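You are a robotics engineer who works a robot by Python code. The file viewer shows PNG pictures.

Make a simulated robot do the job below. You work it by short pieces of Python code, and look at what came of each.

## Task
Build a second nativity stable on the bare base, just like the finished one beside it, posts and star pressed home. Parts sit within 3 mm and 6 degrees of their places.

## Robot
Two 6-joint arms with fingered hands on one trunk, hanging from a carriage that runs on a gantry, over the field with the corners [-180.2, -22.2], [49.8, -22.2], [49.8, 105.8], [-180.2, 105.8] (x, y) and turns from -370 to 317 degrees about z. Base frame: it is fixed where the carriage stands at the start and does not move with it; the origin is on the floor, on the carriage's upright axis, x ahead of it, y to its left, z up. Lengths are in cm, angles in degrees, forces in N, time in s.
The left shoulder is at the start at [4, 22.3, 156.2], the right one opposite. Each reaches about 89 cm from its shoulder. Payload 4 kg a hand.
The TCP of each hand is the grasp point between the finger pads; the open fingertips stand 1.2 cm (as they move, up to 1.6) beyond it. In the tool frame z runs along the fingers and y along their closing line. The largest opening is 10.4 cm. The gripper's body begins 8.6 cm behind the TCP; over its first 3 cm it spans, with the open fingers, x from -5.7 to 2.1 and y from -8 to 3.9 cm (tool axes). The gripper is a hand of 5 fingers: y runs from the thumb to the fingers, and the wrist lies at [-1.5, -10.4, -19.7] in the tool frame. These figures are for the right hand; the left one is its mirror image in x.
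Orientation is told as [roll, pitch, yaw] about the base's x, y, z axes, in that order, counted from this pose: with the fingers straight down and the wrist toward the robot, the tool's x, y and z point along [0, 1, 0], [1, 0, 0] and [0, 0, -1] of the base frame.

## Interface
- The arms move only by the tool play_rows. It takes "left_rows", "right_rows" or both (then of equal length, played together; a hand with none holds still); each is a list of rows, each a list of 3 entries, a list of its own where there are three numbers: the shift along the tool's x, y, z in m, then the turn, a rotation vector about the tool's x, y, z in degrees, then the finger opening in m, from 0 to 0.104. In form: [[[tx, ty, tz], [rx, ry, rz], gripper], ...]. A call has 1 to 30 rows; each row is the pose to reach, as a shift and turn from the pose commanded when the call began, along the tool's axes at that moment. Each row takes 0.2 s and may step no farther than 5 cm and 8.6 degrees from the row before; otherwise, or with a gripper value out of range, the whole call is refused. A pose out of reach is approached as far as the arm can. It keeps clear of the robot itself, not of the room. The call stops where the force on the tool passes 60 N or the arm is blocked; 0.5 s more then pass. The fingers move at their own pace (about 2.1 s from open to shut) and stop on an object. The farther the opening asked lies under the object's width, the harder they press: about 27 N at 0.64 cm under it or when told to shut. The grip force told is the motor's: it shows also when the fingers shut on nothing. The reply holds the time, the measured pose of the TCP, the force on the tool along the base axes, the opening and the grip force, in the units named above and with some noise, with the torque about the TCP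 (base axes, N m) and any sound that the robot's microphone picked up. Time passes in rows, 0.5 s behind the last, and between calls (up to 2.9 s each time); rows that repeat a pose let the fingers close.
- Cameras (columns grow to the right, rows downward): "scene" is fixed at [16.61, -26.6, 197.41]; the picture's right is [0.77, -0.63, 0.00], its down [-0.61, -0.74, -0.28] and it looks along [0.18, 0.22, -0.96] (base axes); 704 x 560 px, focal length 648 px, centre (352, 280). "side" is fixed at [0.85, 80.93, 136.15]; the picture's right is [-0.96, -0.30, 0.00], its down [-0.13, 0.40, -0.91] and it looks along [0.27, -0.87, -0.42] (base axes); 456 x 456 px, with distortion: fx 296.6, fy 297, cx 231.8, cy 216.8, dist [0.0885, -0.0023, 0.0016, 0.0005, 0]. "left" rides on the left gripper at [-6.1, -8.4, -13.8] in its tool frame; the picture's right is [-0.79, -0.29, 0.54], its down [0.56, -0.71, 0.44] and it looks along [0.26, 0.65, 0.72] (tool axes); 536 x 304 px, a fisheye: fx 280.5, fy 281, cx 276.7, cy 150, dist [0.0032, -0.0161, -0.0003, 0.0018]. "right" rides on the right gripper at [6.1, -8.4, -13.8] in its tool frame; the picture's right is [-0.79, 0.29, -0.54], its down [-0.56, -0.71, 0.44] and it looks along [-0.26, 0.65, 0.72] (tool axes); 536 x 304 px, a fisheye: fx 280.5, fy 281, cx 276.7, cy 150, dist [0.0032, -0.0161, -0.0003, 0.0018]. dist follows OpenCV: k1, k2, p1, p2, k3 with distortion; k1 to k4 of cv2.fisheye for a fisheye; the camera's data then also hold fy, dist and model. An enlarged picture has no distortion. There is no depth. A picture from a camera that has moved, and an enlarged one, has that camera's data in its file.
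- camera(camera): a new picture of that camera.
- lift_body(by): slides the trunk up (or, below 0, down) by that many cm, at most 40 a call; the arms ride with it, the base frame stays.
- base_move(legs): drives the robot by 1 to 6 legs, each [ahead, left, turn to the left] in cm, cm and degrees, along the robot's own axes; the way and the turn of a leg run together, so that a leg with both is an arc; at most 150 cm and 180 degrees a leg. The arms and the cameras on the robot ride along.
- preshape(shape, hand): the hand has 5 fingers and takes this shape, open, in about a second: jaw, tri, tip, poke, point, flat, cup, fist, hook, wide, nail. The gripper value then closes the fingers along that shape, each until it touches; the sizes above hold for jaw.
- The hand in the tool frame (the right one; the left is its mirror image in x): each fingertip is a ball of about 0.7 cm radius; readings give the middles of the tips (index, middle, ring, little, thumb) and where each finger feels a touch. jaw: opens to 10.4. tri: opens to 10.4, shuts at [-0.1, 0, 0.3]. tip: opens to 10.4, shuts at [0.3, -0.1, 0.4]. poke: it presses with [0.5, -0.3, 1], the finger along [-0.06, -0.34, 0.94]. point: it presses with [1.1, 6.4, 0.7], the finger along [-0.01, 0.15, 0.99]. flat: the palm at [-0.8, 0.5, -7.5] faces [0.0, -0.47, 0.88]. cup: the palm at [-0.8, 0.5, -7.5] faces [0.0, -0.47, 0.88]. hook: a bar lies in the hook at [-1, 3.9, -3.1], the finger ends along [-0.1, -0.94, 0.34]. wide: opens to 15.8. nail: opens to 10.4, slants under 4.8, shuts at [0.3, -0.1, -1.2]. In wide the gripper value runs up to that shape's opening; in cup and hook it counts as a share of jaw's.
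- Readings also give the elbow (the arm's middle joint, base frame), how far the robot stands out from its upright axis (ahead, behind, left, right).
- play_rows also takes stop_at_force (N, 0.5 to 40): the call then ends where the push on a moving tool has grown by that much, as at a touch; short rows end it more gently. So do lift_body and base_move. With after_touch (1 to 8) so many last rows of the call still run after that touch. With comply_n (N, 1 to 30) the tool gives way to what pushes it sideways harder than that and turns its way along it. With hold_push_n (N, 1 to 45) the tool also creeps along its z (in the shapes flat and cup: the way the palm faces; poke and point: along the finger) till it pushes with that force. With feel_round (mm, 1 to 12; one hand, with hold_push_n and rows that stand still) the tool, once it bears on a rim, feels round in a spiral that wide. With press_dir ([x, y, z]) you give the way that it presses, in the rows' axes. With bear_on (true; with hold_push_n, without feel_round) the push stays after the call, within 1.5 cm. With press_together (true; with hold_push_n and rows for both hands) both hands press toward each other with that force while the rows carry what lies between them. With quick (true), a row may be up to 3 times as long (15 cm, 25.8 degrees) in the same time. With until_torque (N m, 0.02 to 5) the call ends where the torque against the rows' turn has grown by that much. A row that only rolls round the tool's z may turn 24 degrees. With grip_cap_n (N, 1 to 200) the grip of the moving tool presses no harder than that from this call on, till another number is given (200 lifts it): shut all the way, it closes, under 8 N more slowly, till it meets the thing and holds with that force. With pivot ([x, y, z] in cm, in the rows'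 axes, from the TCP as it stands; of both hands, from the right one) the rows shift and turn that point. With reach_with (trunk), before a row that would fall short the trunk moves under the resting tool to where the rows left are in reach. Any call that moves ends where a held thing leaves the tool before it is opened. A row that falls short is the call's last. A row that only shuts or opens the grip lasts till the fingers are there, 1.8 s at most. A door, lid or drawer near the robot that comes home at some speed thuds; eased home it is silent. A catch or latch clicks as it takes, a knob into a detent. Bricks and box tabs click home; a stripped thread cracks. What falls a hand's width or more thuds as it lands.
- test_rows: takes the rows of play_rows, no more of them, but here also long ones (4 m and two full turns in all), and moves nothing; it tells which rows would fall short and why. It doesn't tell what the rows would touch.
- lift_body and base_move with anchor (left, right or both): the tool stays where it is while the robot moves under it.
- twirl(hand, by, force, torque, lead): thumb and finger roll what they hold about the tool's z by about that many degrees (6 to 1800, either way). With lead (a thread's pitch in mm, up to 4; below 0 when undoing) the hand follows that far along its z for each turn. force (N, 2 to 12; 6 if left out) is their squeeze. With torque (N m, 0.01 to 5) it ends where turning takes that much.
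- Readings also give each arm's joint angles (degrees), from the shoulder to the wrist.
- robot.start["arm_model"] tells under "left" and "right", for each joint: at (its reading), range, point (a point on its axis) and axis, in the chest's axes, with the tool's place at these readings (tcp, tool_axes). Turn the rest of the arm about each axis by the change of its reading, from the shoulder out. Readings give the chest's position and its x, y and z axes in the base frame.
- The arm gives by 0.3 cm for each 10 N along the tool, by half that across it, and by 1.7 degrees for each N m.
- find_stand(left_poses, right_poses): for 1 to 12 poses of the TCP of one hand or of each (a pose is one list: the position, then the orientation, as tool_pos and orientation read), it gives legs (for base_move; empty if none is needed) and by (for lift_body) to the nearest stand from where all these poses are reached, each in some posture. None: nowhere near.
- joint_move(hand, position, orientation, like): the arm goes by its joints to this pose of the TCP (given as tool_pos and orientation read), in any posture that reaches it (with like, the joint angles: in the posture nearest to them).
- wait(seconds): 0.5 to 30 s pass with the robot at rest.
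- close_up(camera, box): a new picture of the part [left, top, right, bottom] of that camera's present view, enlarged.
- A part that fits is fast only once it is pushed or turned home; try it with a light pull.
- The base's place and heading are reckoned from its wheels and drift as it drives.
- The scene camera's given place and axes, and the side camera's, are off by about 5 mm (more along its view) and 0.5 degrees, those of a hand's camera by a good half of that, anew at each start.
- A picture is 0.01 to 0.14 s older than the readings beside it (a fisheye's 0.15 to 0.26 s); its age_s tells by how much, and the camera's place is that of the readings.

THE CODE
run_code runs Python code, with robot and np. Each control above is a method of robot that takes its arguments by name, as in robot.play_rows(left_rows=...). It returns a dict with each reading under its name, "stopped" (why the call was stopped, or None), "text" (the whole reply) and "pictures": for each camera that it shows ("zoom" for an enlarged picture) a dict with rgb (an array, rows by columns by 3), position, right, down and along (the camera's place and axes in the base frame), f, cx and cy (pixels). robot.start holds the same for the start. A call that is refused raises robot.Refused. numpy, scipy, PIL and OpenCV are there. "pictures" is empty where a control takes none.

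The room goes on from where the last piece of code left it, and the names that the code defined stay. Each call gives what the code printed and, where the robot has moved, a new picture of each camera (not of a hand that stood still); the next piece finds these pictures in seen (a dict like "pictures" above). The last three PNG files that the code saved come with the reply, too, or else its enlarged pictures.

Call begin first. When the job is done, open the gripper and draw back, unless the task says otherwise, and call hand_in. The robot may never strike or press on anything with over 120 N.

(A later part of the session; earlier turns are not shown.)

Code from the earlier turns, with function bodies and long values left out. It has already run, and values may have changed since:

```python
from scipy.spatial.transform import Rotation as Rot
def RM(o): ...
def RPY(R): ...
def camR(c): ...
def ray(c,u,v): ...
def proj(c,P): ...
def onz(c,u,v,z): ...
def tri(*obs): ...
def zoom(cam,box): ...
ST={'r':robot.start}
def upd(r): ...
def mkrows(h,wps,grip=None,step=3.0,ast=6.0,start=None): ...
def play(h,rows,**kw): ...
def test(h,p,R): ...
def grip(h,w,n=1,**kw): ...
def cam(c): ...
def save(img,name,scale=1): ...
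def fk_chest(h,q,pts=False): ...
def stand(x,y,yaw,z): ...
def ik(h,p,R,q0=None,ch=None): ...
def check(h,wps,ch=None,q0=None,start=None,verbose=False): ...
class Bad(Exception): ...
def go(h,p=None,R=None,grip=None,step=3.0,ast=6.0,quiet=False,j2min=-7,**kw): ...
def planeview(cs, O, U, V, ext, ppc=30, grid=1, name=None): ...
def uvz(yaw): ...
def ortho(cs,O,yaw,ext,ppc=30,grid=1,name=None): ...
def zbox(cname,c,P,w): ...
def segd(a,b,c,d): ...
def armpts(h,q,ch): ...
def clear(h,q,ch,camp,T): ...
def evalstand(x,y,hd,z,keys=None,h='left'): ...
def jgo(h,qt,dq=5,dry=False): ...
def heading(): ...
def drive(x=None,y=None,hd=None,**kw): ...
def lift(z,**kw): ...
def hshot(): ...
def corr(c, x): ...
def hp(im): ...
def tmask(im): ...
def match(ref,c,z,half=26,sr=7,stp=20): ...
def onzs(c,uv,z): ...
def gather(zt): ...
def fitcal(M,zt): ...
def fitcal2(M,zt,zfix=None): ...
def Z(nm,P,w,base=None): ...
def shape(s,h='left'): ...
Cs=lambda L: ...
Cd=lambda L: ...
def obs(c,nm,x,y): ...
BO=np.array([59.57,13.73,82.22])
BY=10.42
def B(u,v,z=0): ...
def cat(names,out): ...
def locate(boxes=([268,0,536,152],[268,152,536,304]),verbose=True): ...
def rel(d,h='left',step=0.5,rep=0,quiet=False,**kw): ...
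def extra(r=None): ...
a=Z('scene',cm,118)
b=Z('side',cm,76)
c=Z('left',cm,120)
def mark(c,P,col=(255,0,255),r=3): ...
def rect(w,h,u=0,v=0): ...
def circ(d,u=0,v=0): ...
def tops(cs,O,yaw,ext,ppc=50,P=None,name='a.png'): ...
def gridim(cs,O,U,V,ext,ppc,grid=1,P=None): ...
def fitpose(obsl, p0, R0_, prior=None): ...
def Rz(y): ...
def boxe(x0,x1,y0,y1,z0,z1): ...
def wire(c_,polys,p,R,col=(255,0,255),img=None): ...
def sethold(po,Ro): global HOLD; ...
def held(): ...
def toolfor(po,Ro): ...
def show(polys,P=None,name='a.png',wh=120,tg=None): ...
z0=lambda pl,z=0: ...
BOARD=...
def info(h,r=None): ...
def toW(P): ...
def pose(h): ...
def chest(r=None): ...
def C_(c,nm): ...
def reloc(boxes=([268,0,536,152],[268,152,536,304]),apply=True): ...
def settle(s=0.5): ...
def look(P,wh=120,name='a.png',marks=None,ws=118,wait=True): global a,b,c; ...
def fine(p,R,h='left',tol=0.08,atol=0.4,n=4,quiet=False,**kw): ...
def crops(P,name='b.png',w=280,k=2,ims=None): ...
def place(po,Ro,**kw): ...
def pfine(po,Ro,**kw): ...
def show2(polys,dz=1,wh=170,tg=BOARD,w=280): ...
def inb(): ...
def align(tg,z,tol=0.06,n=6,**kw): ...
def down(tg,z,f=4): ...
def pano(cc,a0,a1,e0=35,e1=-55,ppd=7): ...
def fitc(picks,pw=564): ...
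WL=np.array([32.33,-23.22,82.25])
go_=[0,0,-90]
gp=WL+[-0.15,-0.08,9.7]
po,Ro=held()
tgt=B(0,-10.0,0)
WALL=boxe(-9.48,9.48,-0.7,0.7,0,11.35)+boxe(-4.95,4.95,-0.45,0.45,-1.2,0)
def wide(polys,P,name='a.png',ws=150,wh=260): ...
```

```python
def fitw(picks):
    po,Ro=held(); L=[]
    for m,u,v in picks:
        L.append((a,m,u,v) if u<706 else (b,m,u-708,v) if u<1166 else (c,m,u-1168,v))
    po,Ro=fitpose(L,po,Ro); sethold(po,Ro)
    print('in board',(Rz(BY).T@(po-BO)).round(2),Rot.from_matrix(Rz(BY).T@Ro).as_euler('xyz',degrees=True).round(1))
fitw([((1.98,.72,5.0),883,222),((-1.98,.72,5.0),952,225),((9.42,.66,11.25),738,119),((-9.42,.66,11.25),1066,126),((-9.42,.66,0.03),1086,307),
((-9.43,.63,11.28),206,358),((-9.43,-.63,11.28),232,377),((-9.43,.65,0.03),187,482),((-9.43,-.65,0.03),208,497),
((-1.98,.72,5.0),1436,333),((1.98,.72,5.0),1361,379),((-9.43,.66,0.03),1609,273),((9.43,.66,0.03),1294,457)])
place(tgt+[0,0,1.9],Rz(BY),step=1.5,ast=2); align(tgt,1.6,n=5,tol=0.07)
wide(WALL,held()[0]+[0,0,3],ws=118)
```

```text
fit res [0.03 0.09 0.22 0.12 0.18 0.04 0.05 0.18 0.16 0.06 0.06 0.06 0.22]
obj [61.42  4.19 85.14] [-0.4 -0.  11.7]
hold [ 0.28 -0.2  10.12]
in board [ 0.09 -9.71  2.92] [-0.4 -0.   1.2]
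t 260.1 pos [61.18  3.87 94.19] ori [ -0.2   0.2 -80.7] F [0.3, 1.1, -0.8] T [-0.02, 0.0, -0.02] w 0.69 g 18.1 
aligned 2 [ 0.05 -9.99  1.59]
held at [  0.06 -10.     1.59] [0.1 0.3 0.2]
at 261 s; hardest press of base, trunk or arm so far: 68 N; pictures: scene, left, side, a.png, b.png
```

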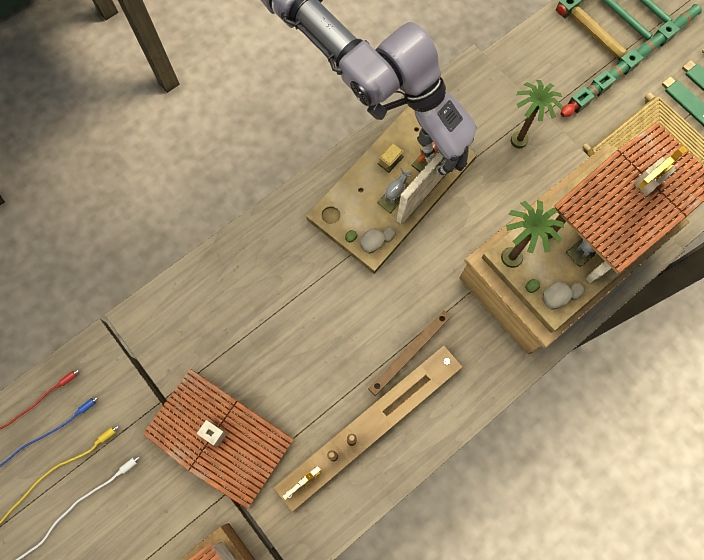

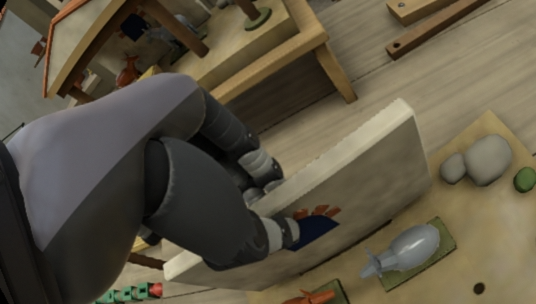

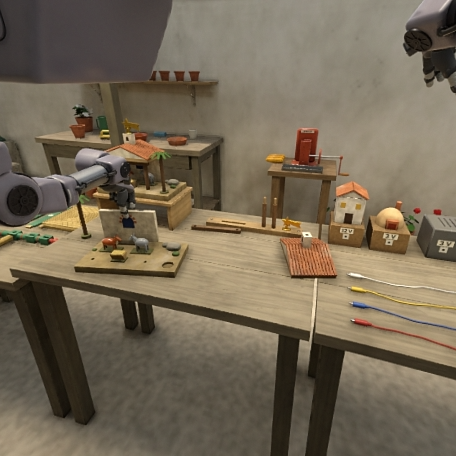

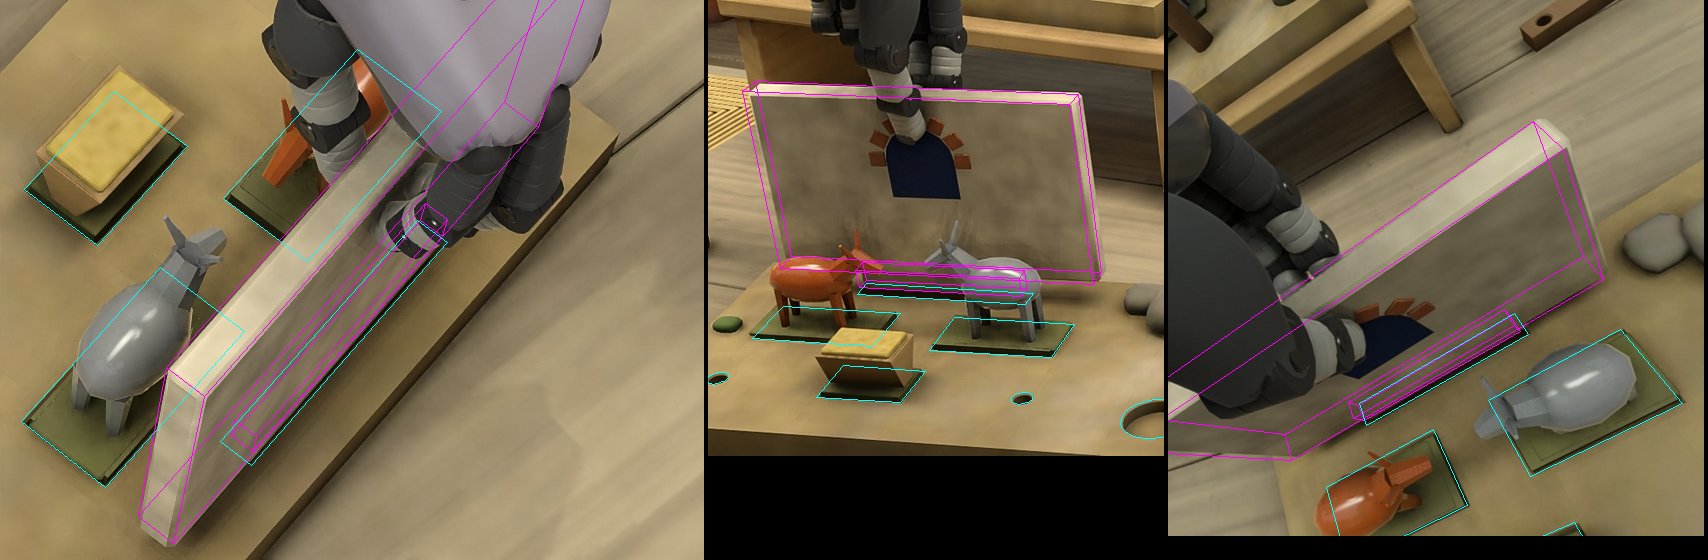

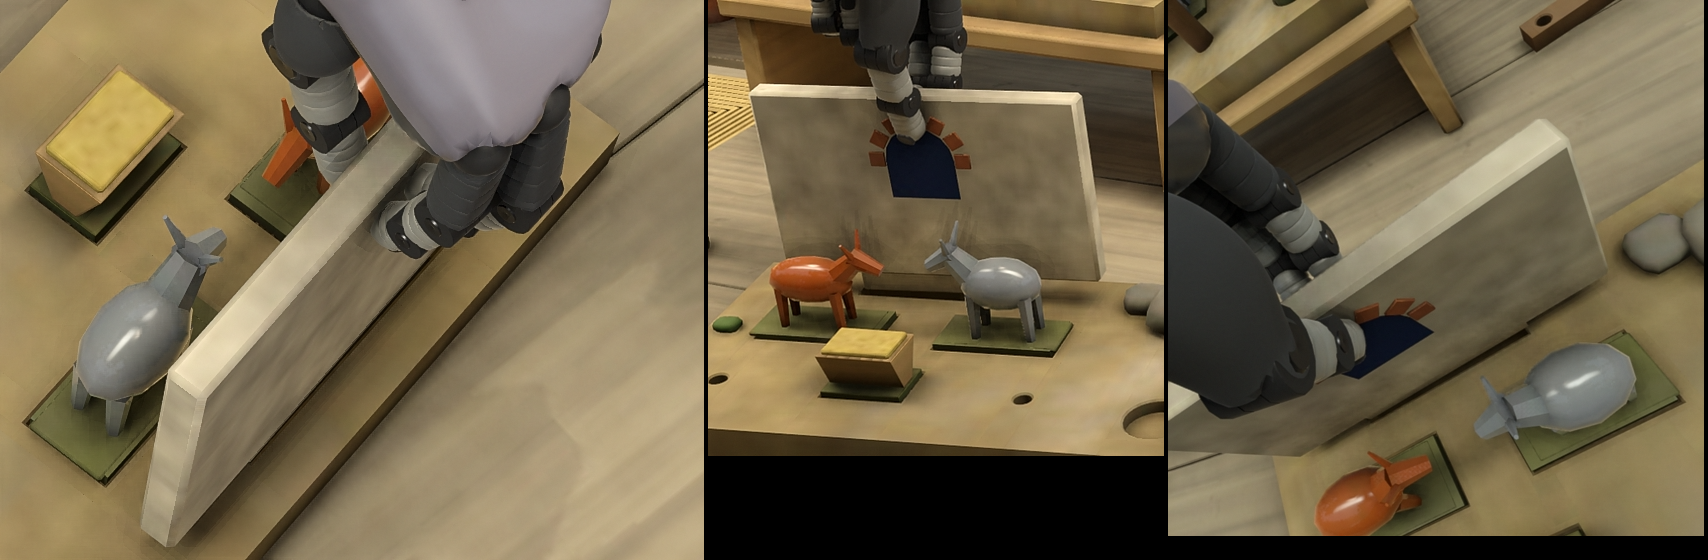

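```python
fitw([((1.98,.72,5.0),892,197),((-1.98,.72,5.0),960,199),((9.42,.66,11.25),750,94),((-9.42,.66,11.25),1075,103),((-9.42,.66,0.03),1098,281),
((-9.43,.63,11.28),168,372),((-9.43,-.63,11.28),204,396),((-9.43,.65,0.03),141,527),((-9.43,-.65,0.03),168,547),
((-1.98,.72,5.0),1434,333),((1.98,.72,5.0),1358,379),((-9.43,.66,0.03),1607,273),((9.43,.66,0.03),1293,457)])
place(tgt+[0,0,1.6],Rz(BY),step=1.5,ast=2); align(tgt,1.5,n=6,tol=0.07)
r=down(tgt,0.85,f=4); settle(); extra()
wide(WALL,held()[0]+[0,0,3],ws=118)
```

```text
fit res [0.07 0.04 0.14 0.08 0.02 0.06 0.13 0.14 0.09 0.11 0.05 0.03 0.15]
obj [61.15  3.8  83.91] [ 0.   0.7 11. ]
hold [-0.02 -0.13 10.02]
in board [ -0.24 -10.06   1.69] [0.  0.7 0.6]
t 262.0 pos [61.48  3.68 93.88] ori [  0.6   0.3 -81.1] F [-0.1, 0.4, -1.8] T [-0.03, 0.01, 0.01] w 0.69 g 18.0 
aligned 5 [ -0.1 -10.    1.6]
t 266.0 pos [61.41  3.63 93.18] ori [  0.6   0.3 -81.1] F [0.0, -0.3, -1.5] T [-0.04, -0.04, 0.01] w 0.69 g 17.7 
  at [  0.08 -10.08   0.94]
   | left_mean force: [0.37, -0.26, -2.31] | left_fingertips: [[-0.62, 0.88, 0.44], [1.0, 0.85, 0.38], [2.69, -0.36, -6.54], [4.31, -0.74, -7.13], [-0.01, -1.51, 0.29]] | left_touch: [[-0.59, 0.38, 0.39], [1.07, 0.4, 0.42], -, -, [-0.03, -1.04, 0.26]]
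held at [  0.07 -10.08   0.94] [ 0.1 -0.1  0.2]
at 267 s; hardest press of base, trunk or arm so far: 68 N; pictures: scene, left, side, a.png, b.png
```

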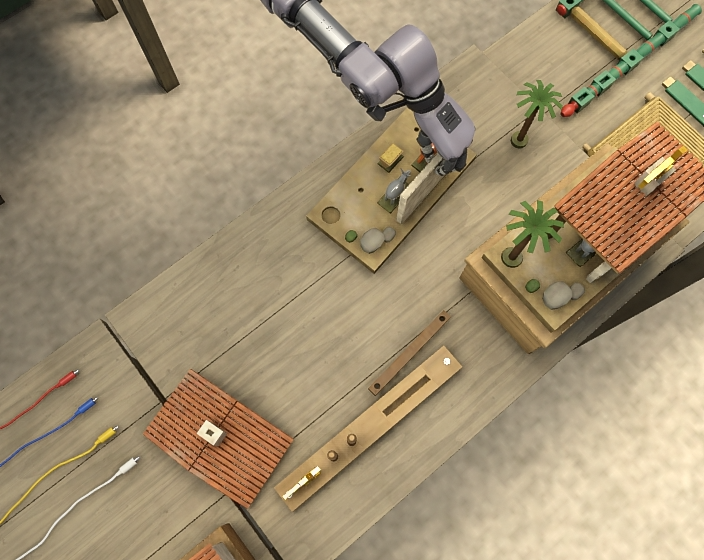

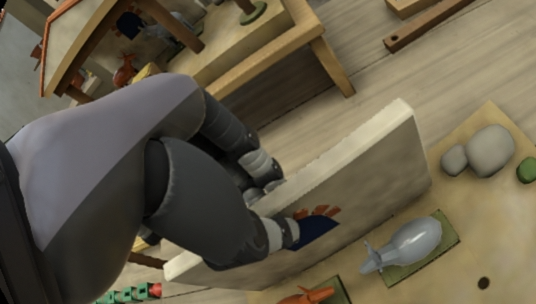

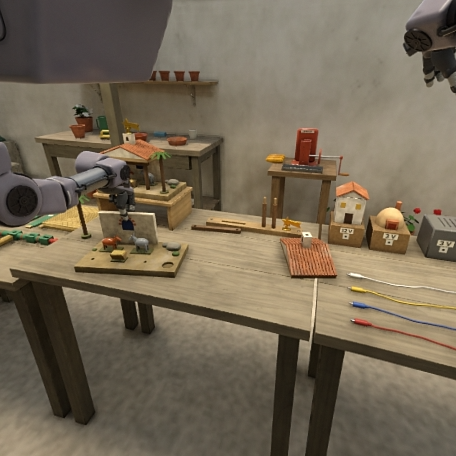

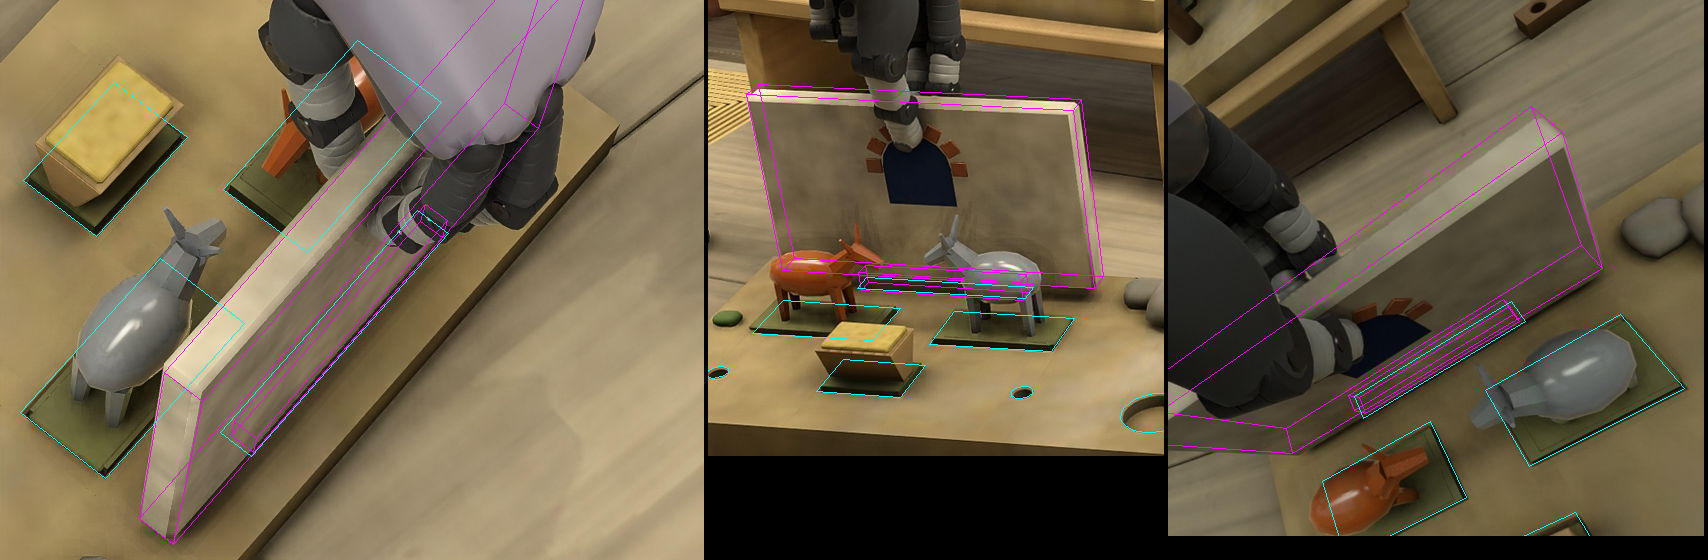

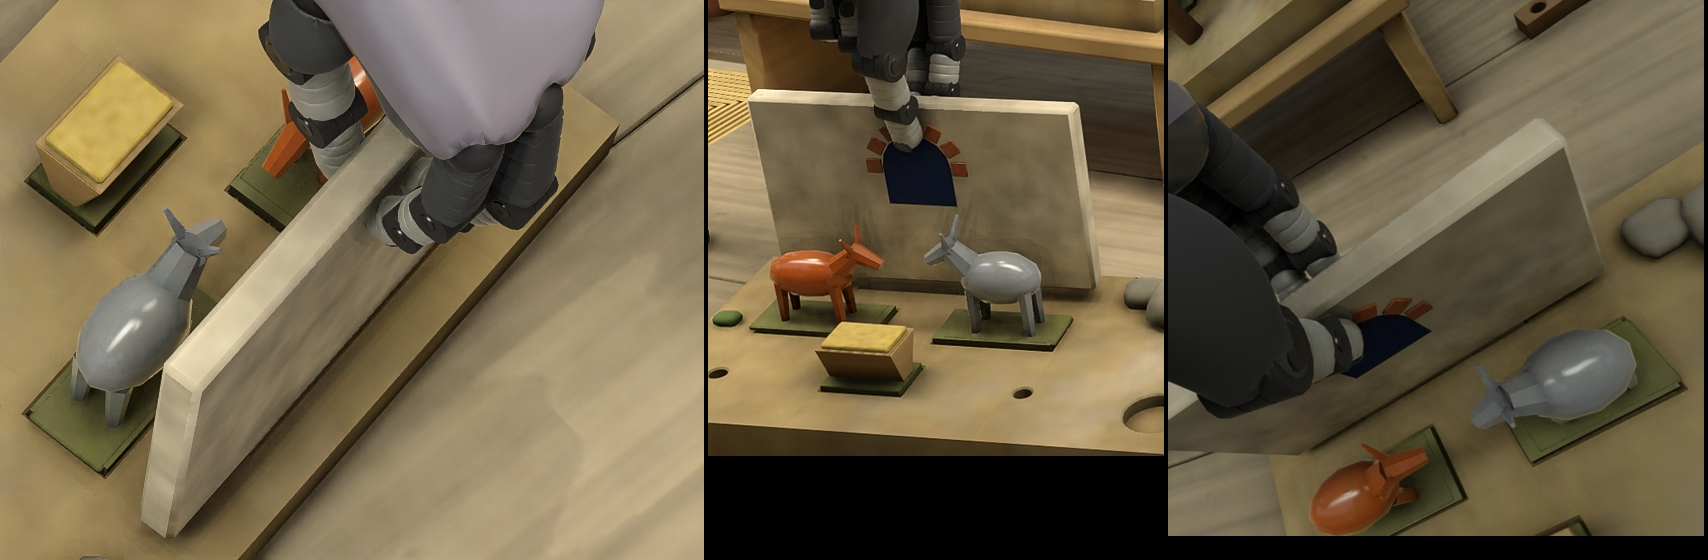

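```python
r=down(tgt,0.4,f=6); settle(); extra()
if not r['stopped']:
    r=down(tgt,-0.15,f=6); settle(); extra()
wide(WALL,held()[0]+[0,0,3],ws=118)
```

```text
t 267.6 pos [61.23  3.81 92.44] ori [  0.6   0.3 -81.1] F [0.8, -0.2, -2.4] T [-0.01, 0.03, -0.03] w 0.69 g 17.8 
  at [-0.07 -9.87  0.2 ]
   | left_mean force: [0.3, -0.35, -1.67] | left_fingertips: [[-0.62, 0.88, 0.44], [1.06, 0.74, 0.33], [2.69, -0.36, -6.54], [4.31, -0.74, -7.13], [-0.01, -1.51, 0.29]] | left_touch: [[-0.53, 0.47, 0.39], [0.97, 0.38, 0.44], -, -, [0.03, -0.95, 0.24]]
t 268.7 pos [61.32  3.67 92.35] ori [  0.6   0.2 -81.1] F [-1.1, -0.4, 2.9] T [0.0, 0.0, 0.03] w 0.7 g 17.8 
  at [ -0.01 -10.05   0.11]
   | left_mean force: [-0.76, -0.55, 2.35] | left_fingertips: [[-0.62, 0.88, 0.44], [1.06, 0.74, 0.33], [2.69, -0.36, -6.54], [4.31, -0.74, -7.13], [-0.01, -1.51, 0.29]] | left_touch: [[-0.57, 0.4, 0.43], [1.05, 0.49, 0.36], -, -, [0.03, -1.02, 0.34]]
held at [ -0.   -10.04   0.12] [-0.  -0.1  0.2]
at 270 s; hardest press of base, trunk or arm so far: 68 N; pictures: scene, left, side, a.png, b.png
```

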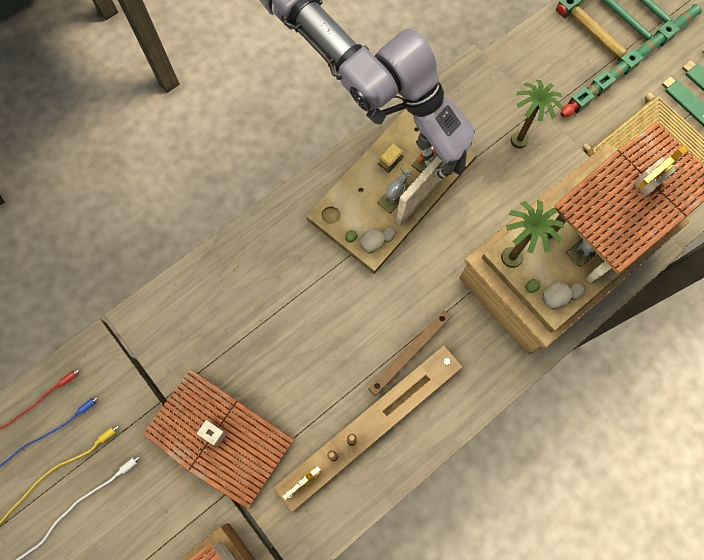

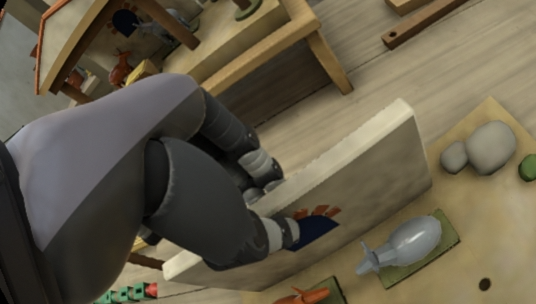

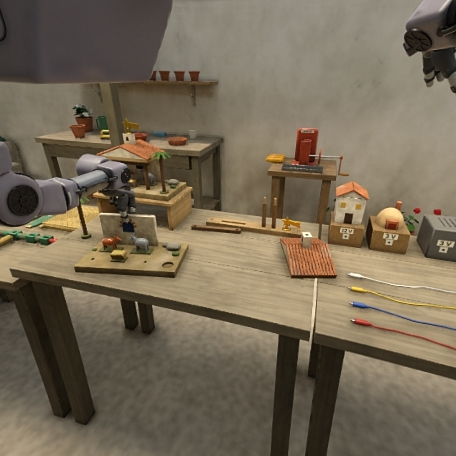

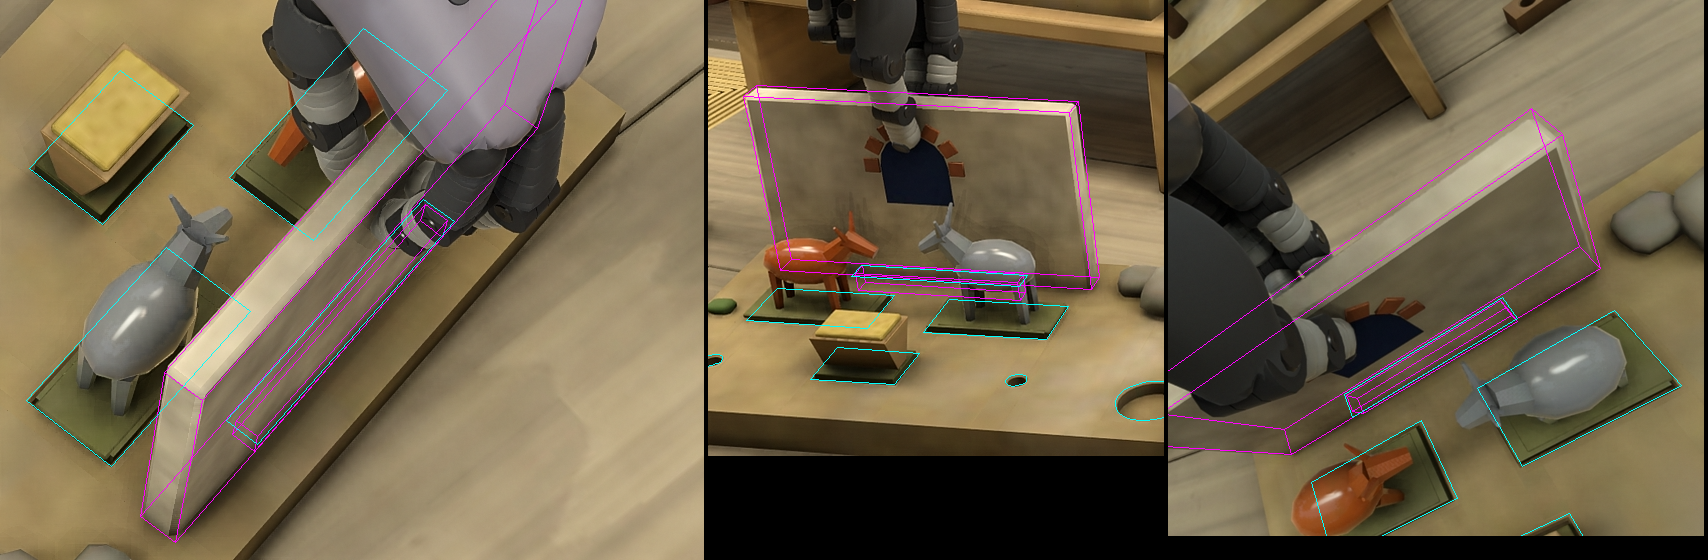

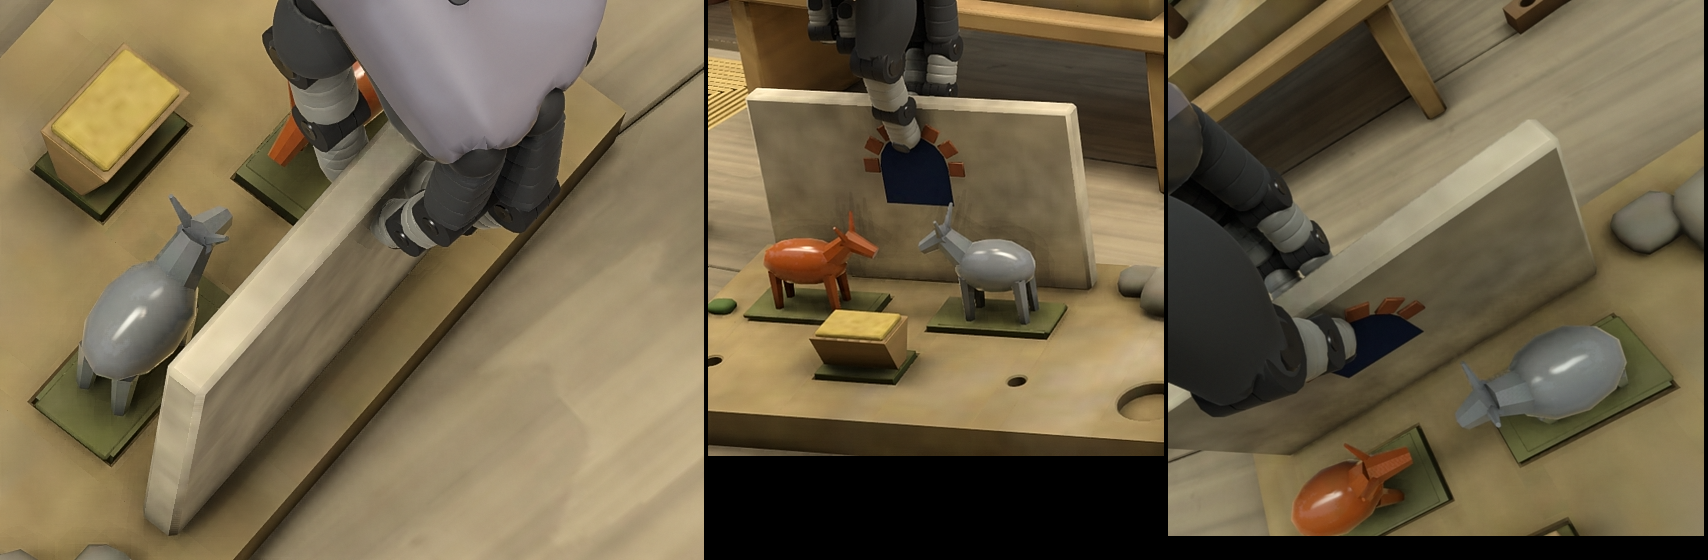

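```python
grip('left',4.2,n=2); extra()
rel([0,0,5],step=1.5); extra()
go('left',[60,4,104],[0,0,-90])
look(tgt+[0,0,5],name=None,wh=200,ws=150)
cat([wire(k,WALL[:6],tgt,Rz(BY)) for k in(a,b,c)],'c.png')
drive(5,48); drive(-9,28)
PS=np.array([19.85,-23.24,82.25])
def cyl(d,z0,z1,n=16):
    t=np.linspace(0,2*np.pi,n+1); return [[(d/2*np.cos(x),d/2*np.sin(x),z) for x in t] for z in(z0,z1)]
POST=cyl(1.55,0,9.75)+cyl(0.88,9.75,12.1)+cyl(0.88,-1.4,0)
gp=PS+[-0.18,0,8.4]; go_=[0,0,-90]
go('left',gp+[0,0,7],go_,step=2); settle(); reloc(apply=False)
look(PS+[0,0,7],name=None,wh=200)
cat([wire(k,POST,PS,Rz(0)) for k in(a,b,c)],'a.png')
```

```text
t 271.9 pos [61.31  3.72 92.38] ori [  0.6   0.3 -81.1] F [0.4, 0.5, 0.0] T [0.03, 0.02, 0.0] w 4.19 g 0.1 
   | left_mean force: [-0.1, -0.09, -0.11] | left_fingertips: [[-0.79, 2.77, 0.39], [1.01, 2.83, 0.4], [2.64, -0.71, -5.52], [4.17, -0.95, -6.27], [-0.04, -2.84, 0.28]]
t 273.1 pos [61.48  3.75 97.12] ori [  0.6   0.3 -81.1] F [0.9, 0.1, 0.4] T [-0.01, 0.0, 0.01] w 4.19 g 0.0 
   | left_fingertips: [[-0.79, 2.77, 0.39], [1.01, 2.83, 0.4], [2.64, -0.71, -5.52], [4.17, -0.95, -6.27], [-0.04, -2.84, 0.28]]
t 274.2 pos [ 60.05   3.91 104.17] ori [  0.1   0.  -90. ] F [0.3, 0.3, -0.8] T [-0.02, 0.01, -0.05] w 4.19 g 0.1 
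drive [4.9, 48.15, -87.7] [4.81, 47.99, 149.91] -87.72 [33.87, -2.71, 104.12] [0.1, 0.0, -89.3] None
drive [-8.25, 27.95, -87.6] [-8.53, 28.01, 149.81] -87.62 [20.71, -22.64, 104.24] [0.1, 0.0, -89.3] None
t 280.8 pos [ 19.63 -23.34  97.63] ori [  0.1   0.1 -89.9] F [0.8, -0.1, -0.3] T [-0.01, -0.02, 0.01] w 4.19 g 0.0 
reloc n 28 true-rep [-0.07 -0.16 -0.05  0.09  0.11 -0.09] sd [0.1  0.11 0.11 0.36 0.32 0.09] med 0.004
at 282 s; hardest press of base, trunk or arm so far: 68 N; pictures: scene, right, left, side, c.png, a.png
```

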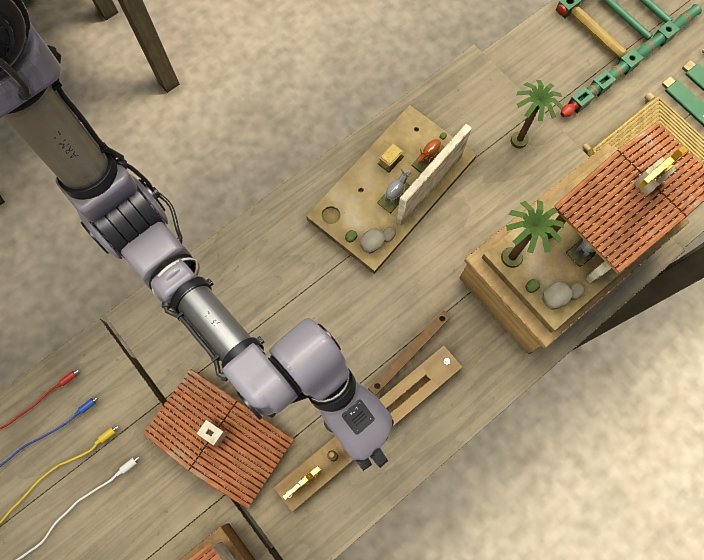

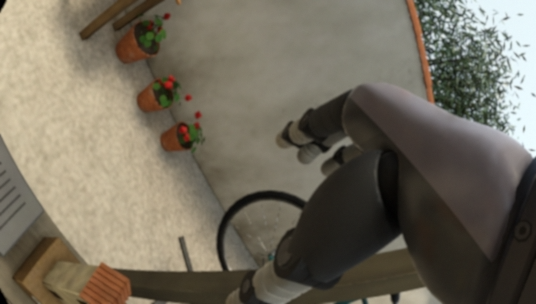

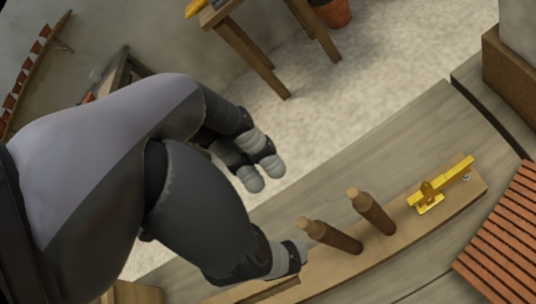

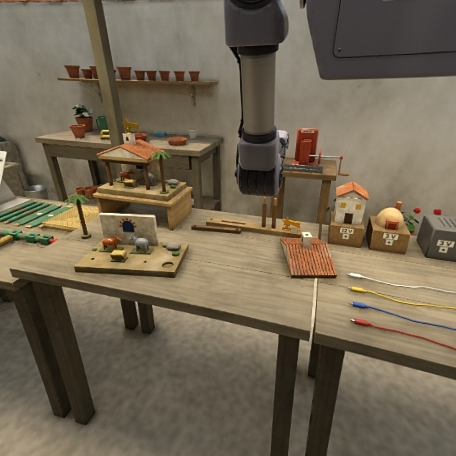

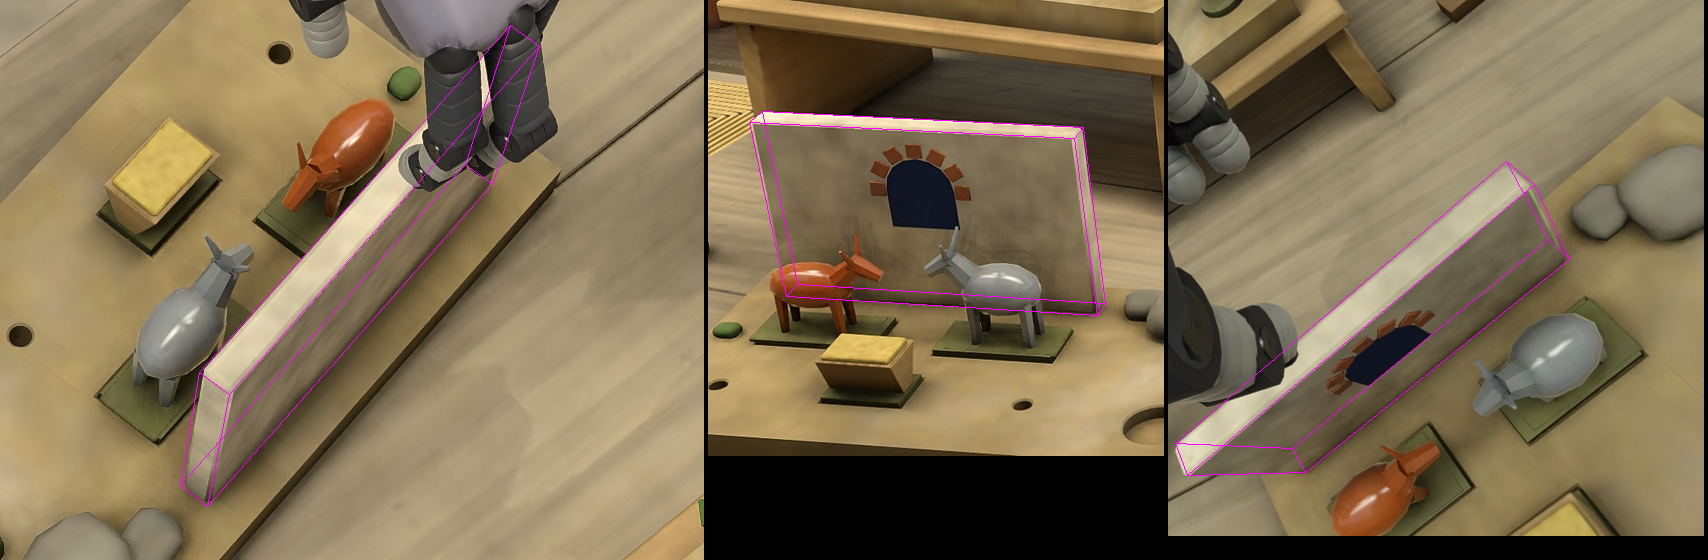

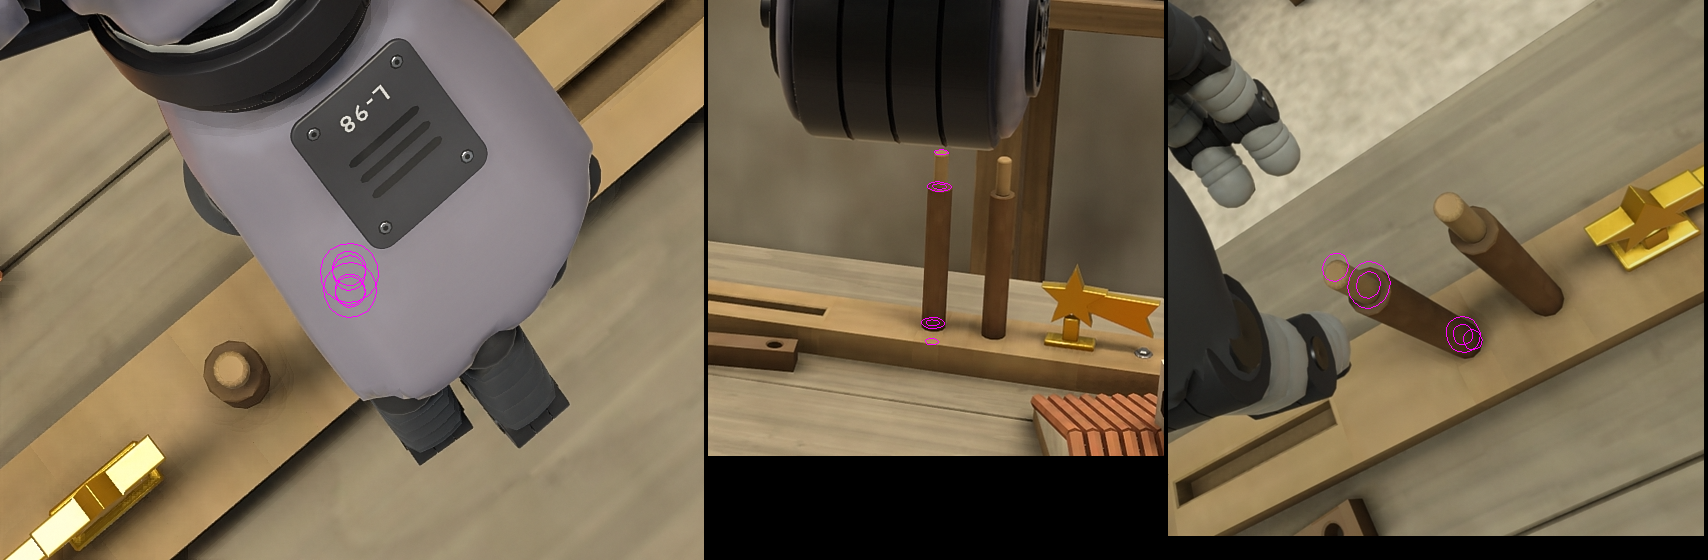

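```python
gp=PS+[-0.18,0.05,8.4]
go('left',gp+[0,0,1],go_,step=2,stop_at_force=4)
fine(gp,go_,tol=0.1,n=6); extra()
grip('left',0,n=2,grip_cap_n=15); settle(); extra()
sethold(PS+[0,0.12,0],Rz(0))
look(PS+[0,0,5],name=None,wh=160); c0=c
rel([0,0,0.9],step=0.9,stop_at_force=12); extra()
if not ST['r']['stopped']: rel([0,0,2.2],step=1.1,stop_at_force=12); extra()
look(held()[0]+[0,0,5],name=None,wh=160); po,Ro=held()
cat([wire(k,POST,po,Ro) for k in(a,b,c)],'a.png'); cat([c0['rgb'],b['rgb'],c['rgb']],'b.png')
```

```text
t 284.7 pos [ 19.67 -23.21  91.73] ori [ -0.2   0.  -90.1] F [0.4, -0.2, 0.7] T [0.02, 0.0, 0.01] w 4.19 g 0.1 
t 287.8 pos [ 19.42 -23.03  90.65] ori [ -0.2  -0.1 -90.1] F [-0.8, 0.2, 0.0] T [0.01, -0.02, 0.03] w 4.19 g 0.1 
   | left_fingertips: [[-0.79, 2.77, 0.39], [1.01, 2.83, 0.4], [2.64, -0.71, -5.52], [4.17, -0.95, -6.27], [-0.04, -2.84, 0.28]]
t 290.1 pos [ 19.44 -23.07  90.66] ori [ -0.2  -0.1 -90.1] F [0.2, 0.0, -0.5] T [-0.04, 0.02, -0.01] w 0.53 g 14.6 
   | left_mean force: [-0.4, -0.32, 0.47] | left_fingertips: [[-0.55, 0.53, 0.41], [0.98, 0.99, 0.39], [2.7, -0.54, -6.56], [4.17, -0.82, -6.89], [0.05, -1.32, 0.31]] | left_touch: [[-0.3, 0.35, 0.35], [0.83, 0.58, 0.42], -, -, [0.05, -0.86, 0.37]]
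hold [0.44 0.03 8.41]
t 291.9 pos [ 19.58 -23.01  91.63] ori [ -0.2  -0.1 -90.1] F [-0.7, 0.3, 0.2] T [-0.01, 0.01, -0.03] w 0.53 g 14.5 
   | left_fingertips: [[-0.55, 0.53, 0.41], [0.98, 0.99, 0.39], [2.8, -0.43, -6.53], [4.28, -0.74, -7.09], [0.05, -1.32, 0.31]] | left_touch: [[-0.28, 0.29, 0.44], [0.88, 0.65, 0.46], -, -, [0.01, -1.02, 0.35]]
t 293.2 pos [ 19.67 -23.05  93.96] ori [ -0.2  -0.1 -90.1] F [0.2, -0.3, 0.3] T [-0.03, -0.04, 0.0] w 0.52 g 14.9 
   | left_fingertips: [[-0.55, 0.53, 0.41], [0.98, 0.99, 0.39], [2.8, -0.43, -6.53], [4.28, -0.74, -7.09], [0.05, -1.32, 0.31]] | left_touch: [[-0.31, 0.31, 0.35], [0.79, 0.61, 0.41], -, -, [0.08, -0.98, 0.25]]
at 294 s; hardest press of base, trunk or arm so far: 68 N; pictures: scene, left, side, a.png, b.png
```

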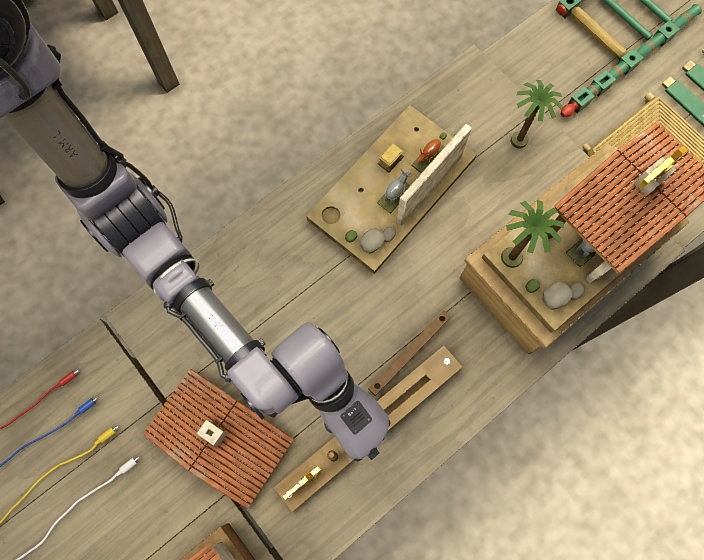

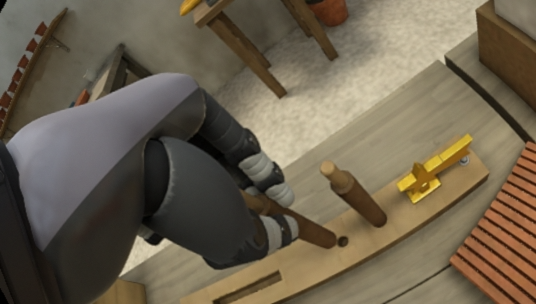

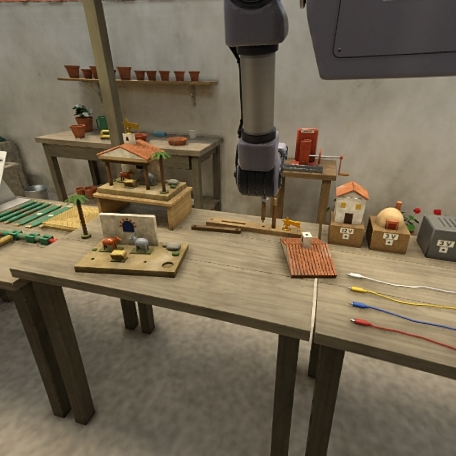

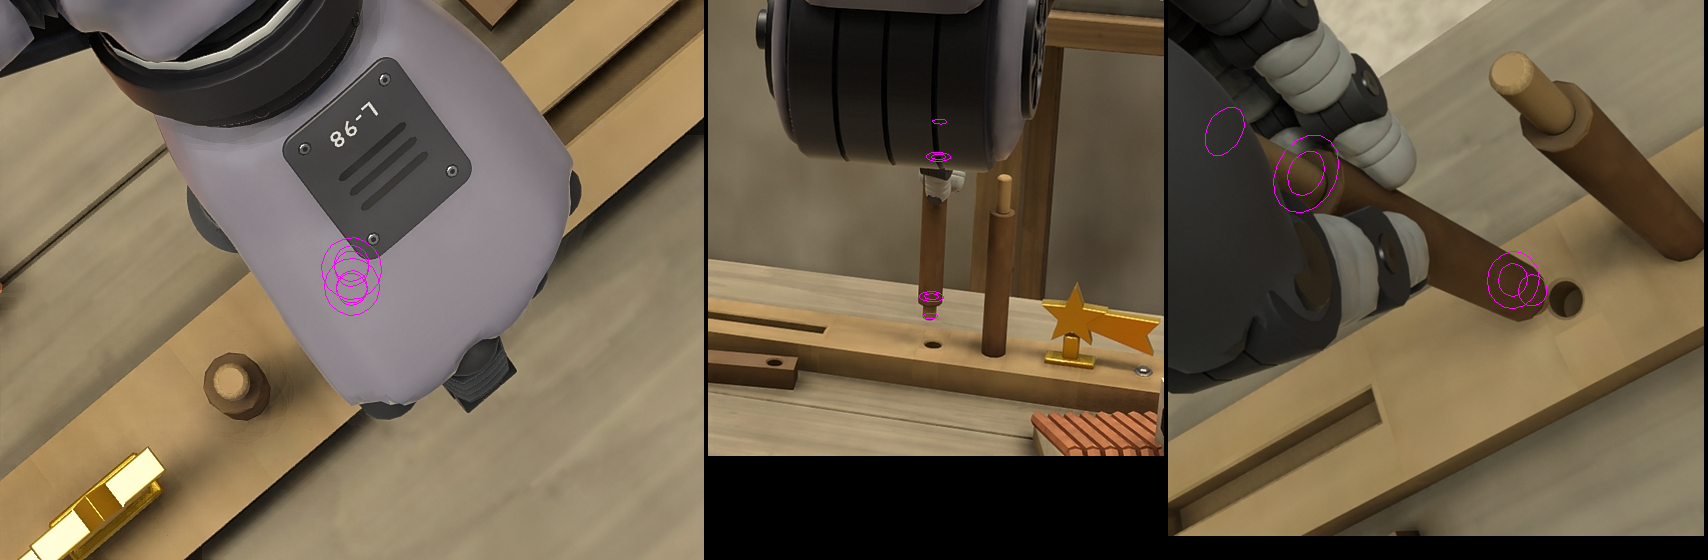

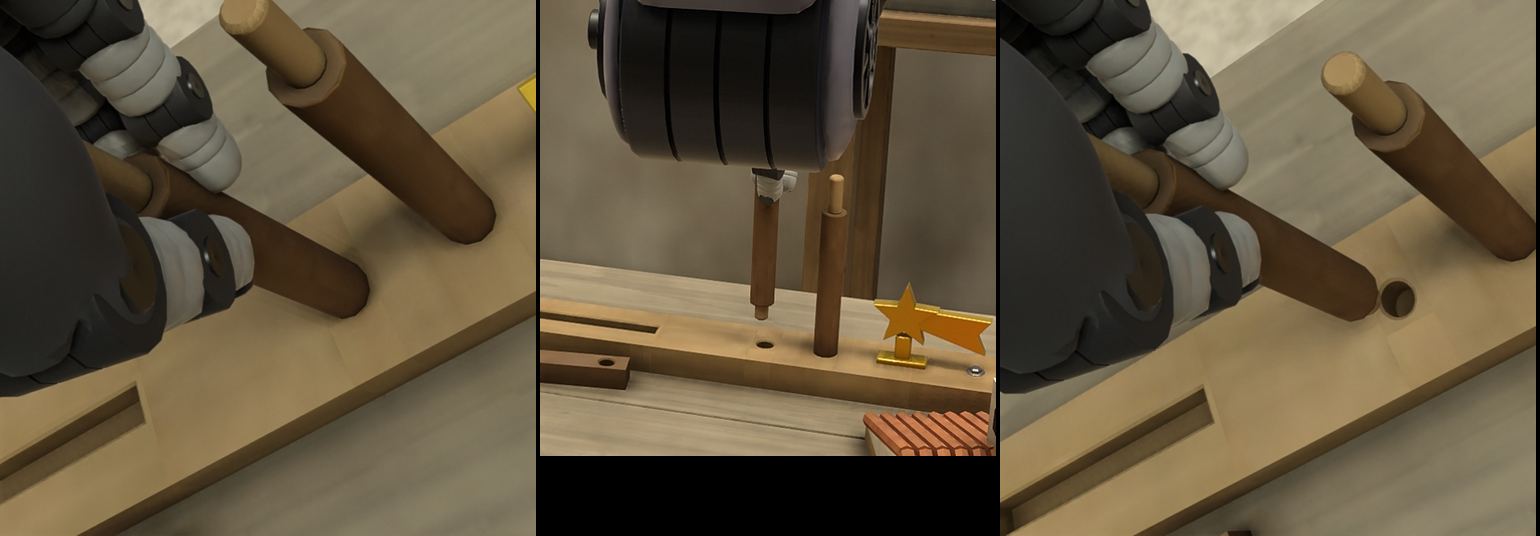

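```python
POST=cyl(1.55,0,9.75)+cyl(0.88,9.75,12.1)+cyl(0.88,-1.2,0)
go('left',[20,-22,107],None,step=2.5)
drive(5,48); drive(39,64)
tgt=B(8.59,0,0)
place(tgt+[0,0,12],Rz(BY),step=2,ast=3)
place(tgt+[0,0,2.3],Rz(BY),step=2); extra()
def showpost(w=300):
    po,Ro=held(); look(po+[0,0,4],name=None,wh=160)
    cat([wire(k,BOARD,BO,Rz(BY),(0,255,255),wire(k,POST,po,Ro)) for k in(a,b,c)],'a.png'); crops(po+[0,0,2.5],w=280)
    print('held at',inb().round(2),Rot.from_matrix(Rz(BY).T@Ro).as_euler('xyz',degrees=True).round(1))
showpost()
```

```text
t 295.3 pos [ 19.88 -21.89 107.05] ori [ -0.2  -0.2 -90.1] F [-0.3, -0.3, 0.8] T [-0.06, -0.01, 0.01] w 0.52 g 15.2 
drive [5.03, 48.01, -87.1] [5.12, 48.04, 149.79] -87.24 [33.86, -1.74, 107.09] [-0.3, -0.1, -89.7] None
drive [38.55, 64.05, -87.6] [38.61, 63.99, 149.8] -87.4 [66.99, 14.09, 107.12] [-0.3, 0.0, -90.0] None
t 301.7 pos [ 67.64  15.5  102.56] ori [ -0.1  -0.2 -79.8] F [-0.2, 0.4, -0.9] T [-0.01, 0.02, -0.03] w 0.53 g 15.5 
t 303.1 pos [67.99 15.05 92.66] ori [ -0.1   0.  -79.4] F [0.1, 1.2, -0.7] T [-0.01, 0.03, -0.01] w 0.53 g 14.8 
!! short by 0.5136535438802505
   | left_fingertips: [[-0.55, 0.53, 0.41], [0.98, 0.99, 0.39], [2.8, -0.43, -6.53], [4.28, -0.74, -7.09], [0.05, -1.32, 0.31]] | left_touch: [[-0.37, 0.29, 0.4], [0.81, 0.63, 0.42], -, -, [0.29, -0.91, 0.31]]
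held at [ 9.01 -0.43  1.97] [ 0.1 -0.1  0.3]
at 304 s; hardest press of base, trunk or arm so far: 68 N; pictures: scene, right, left, side, a.png, b.png
```

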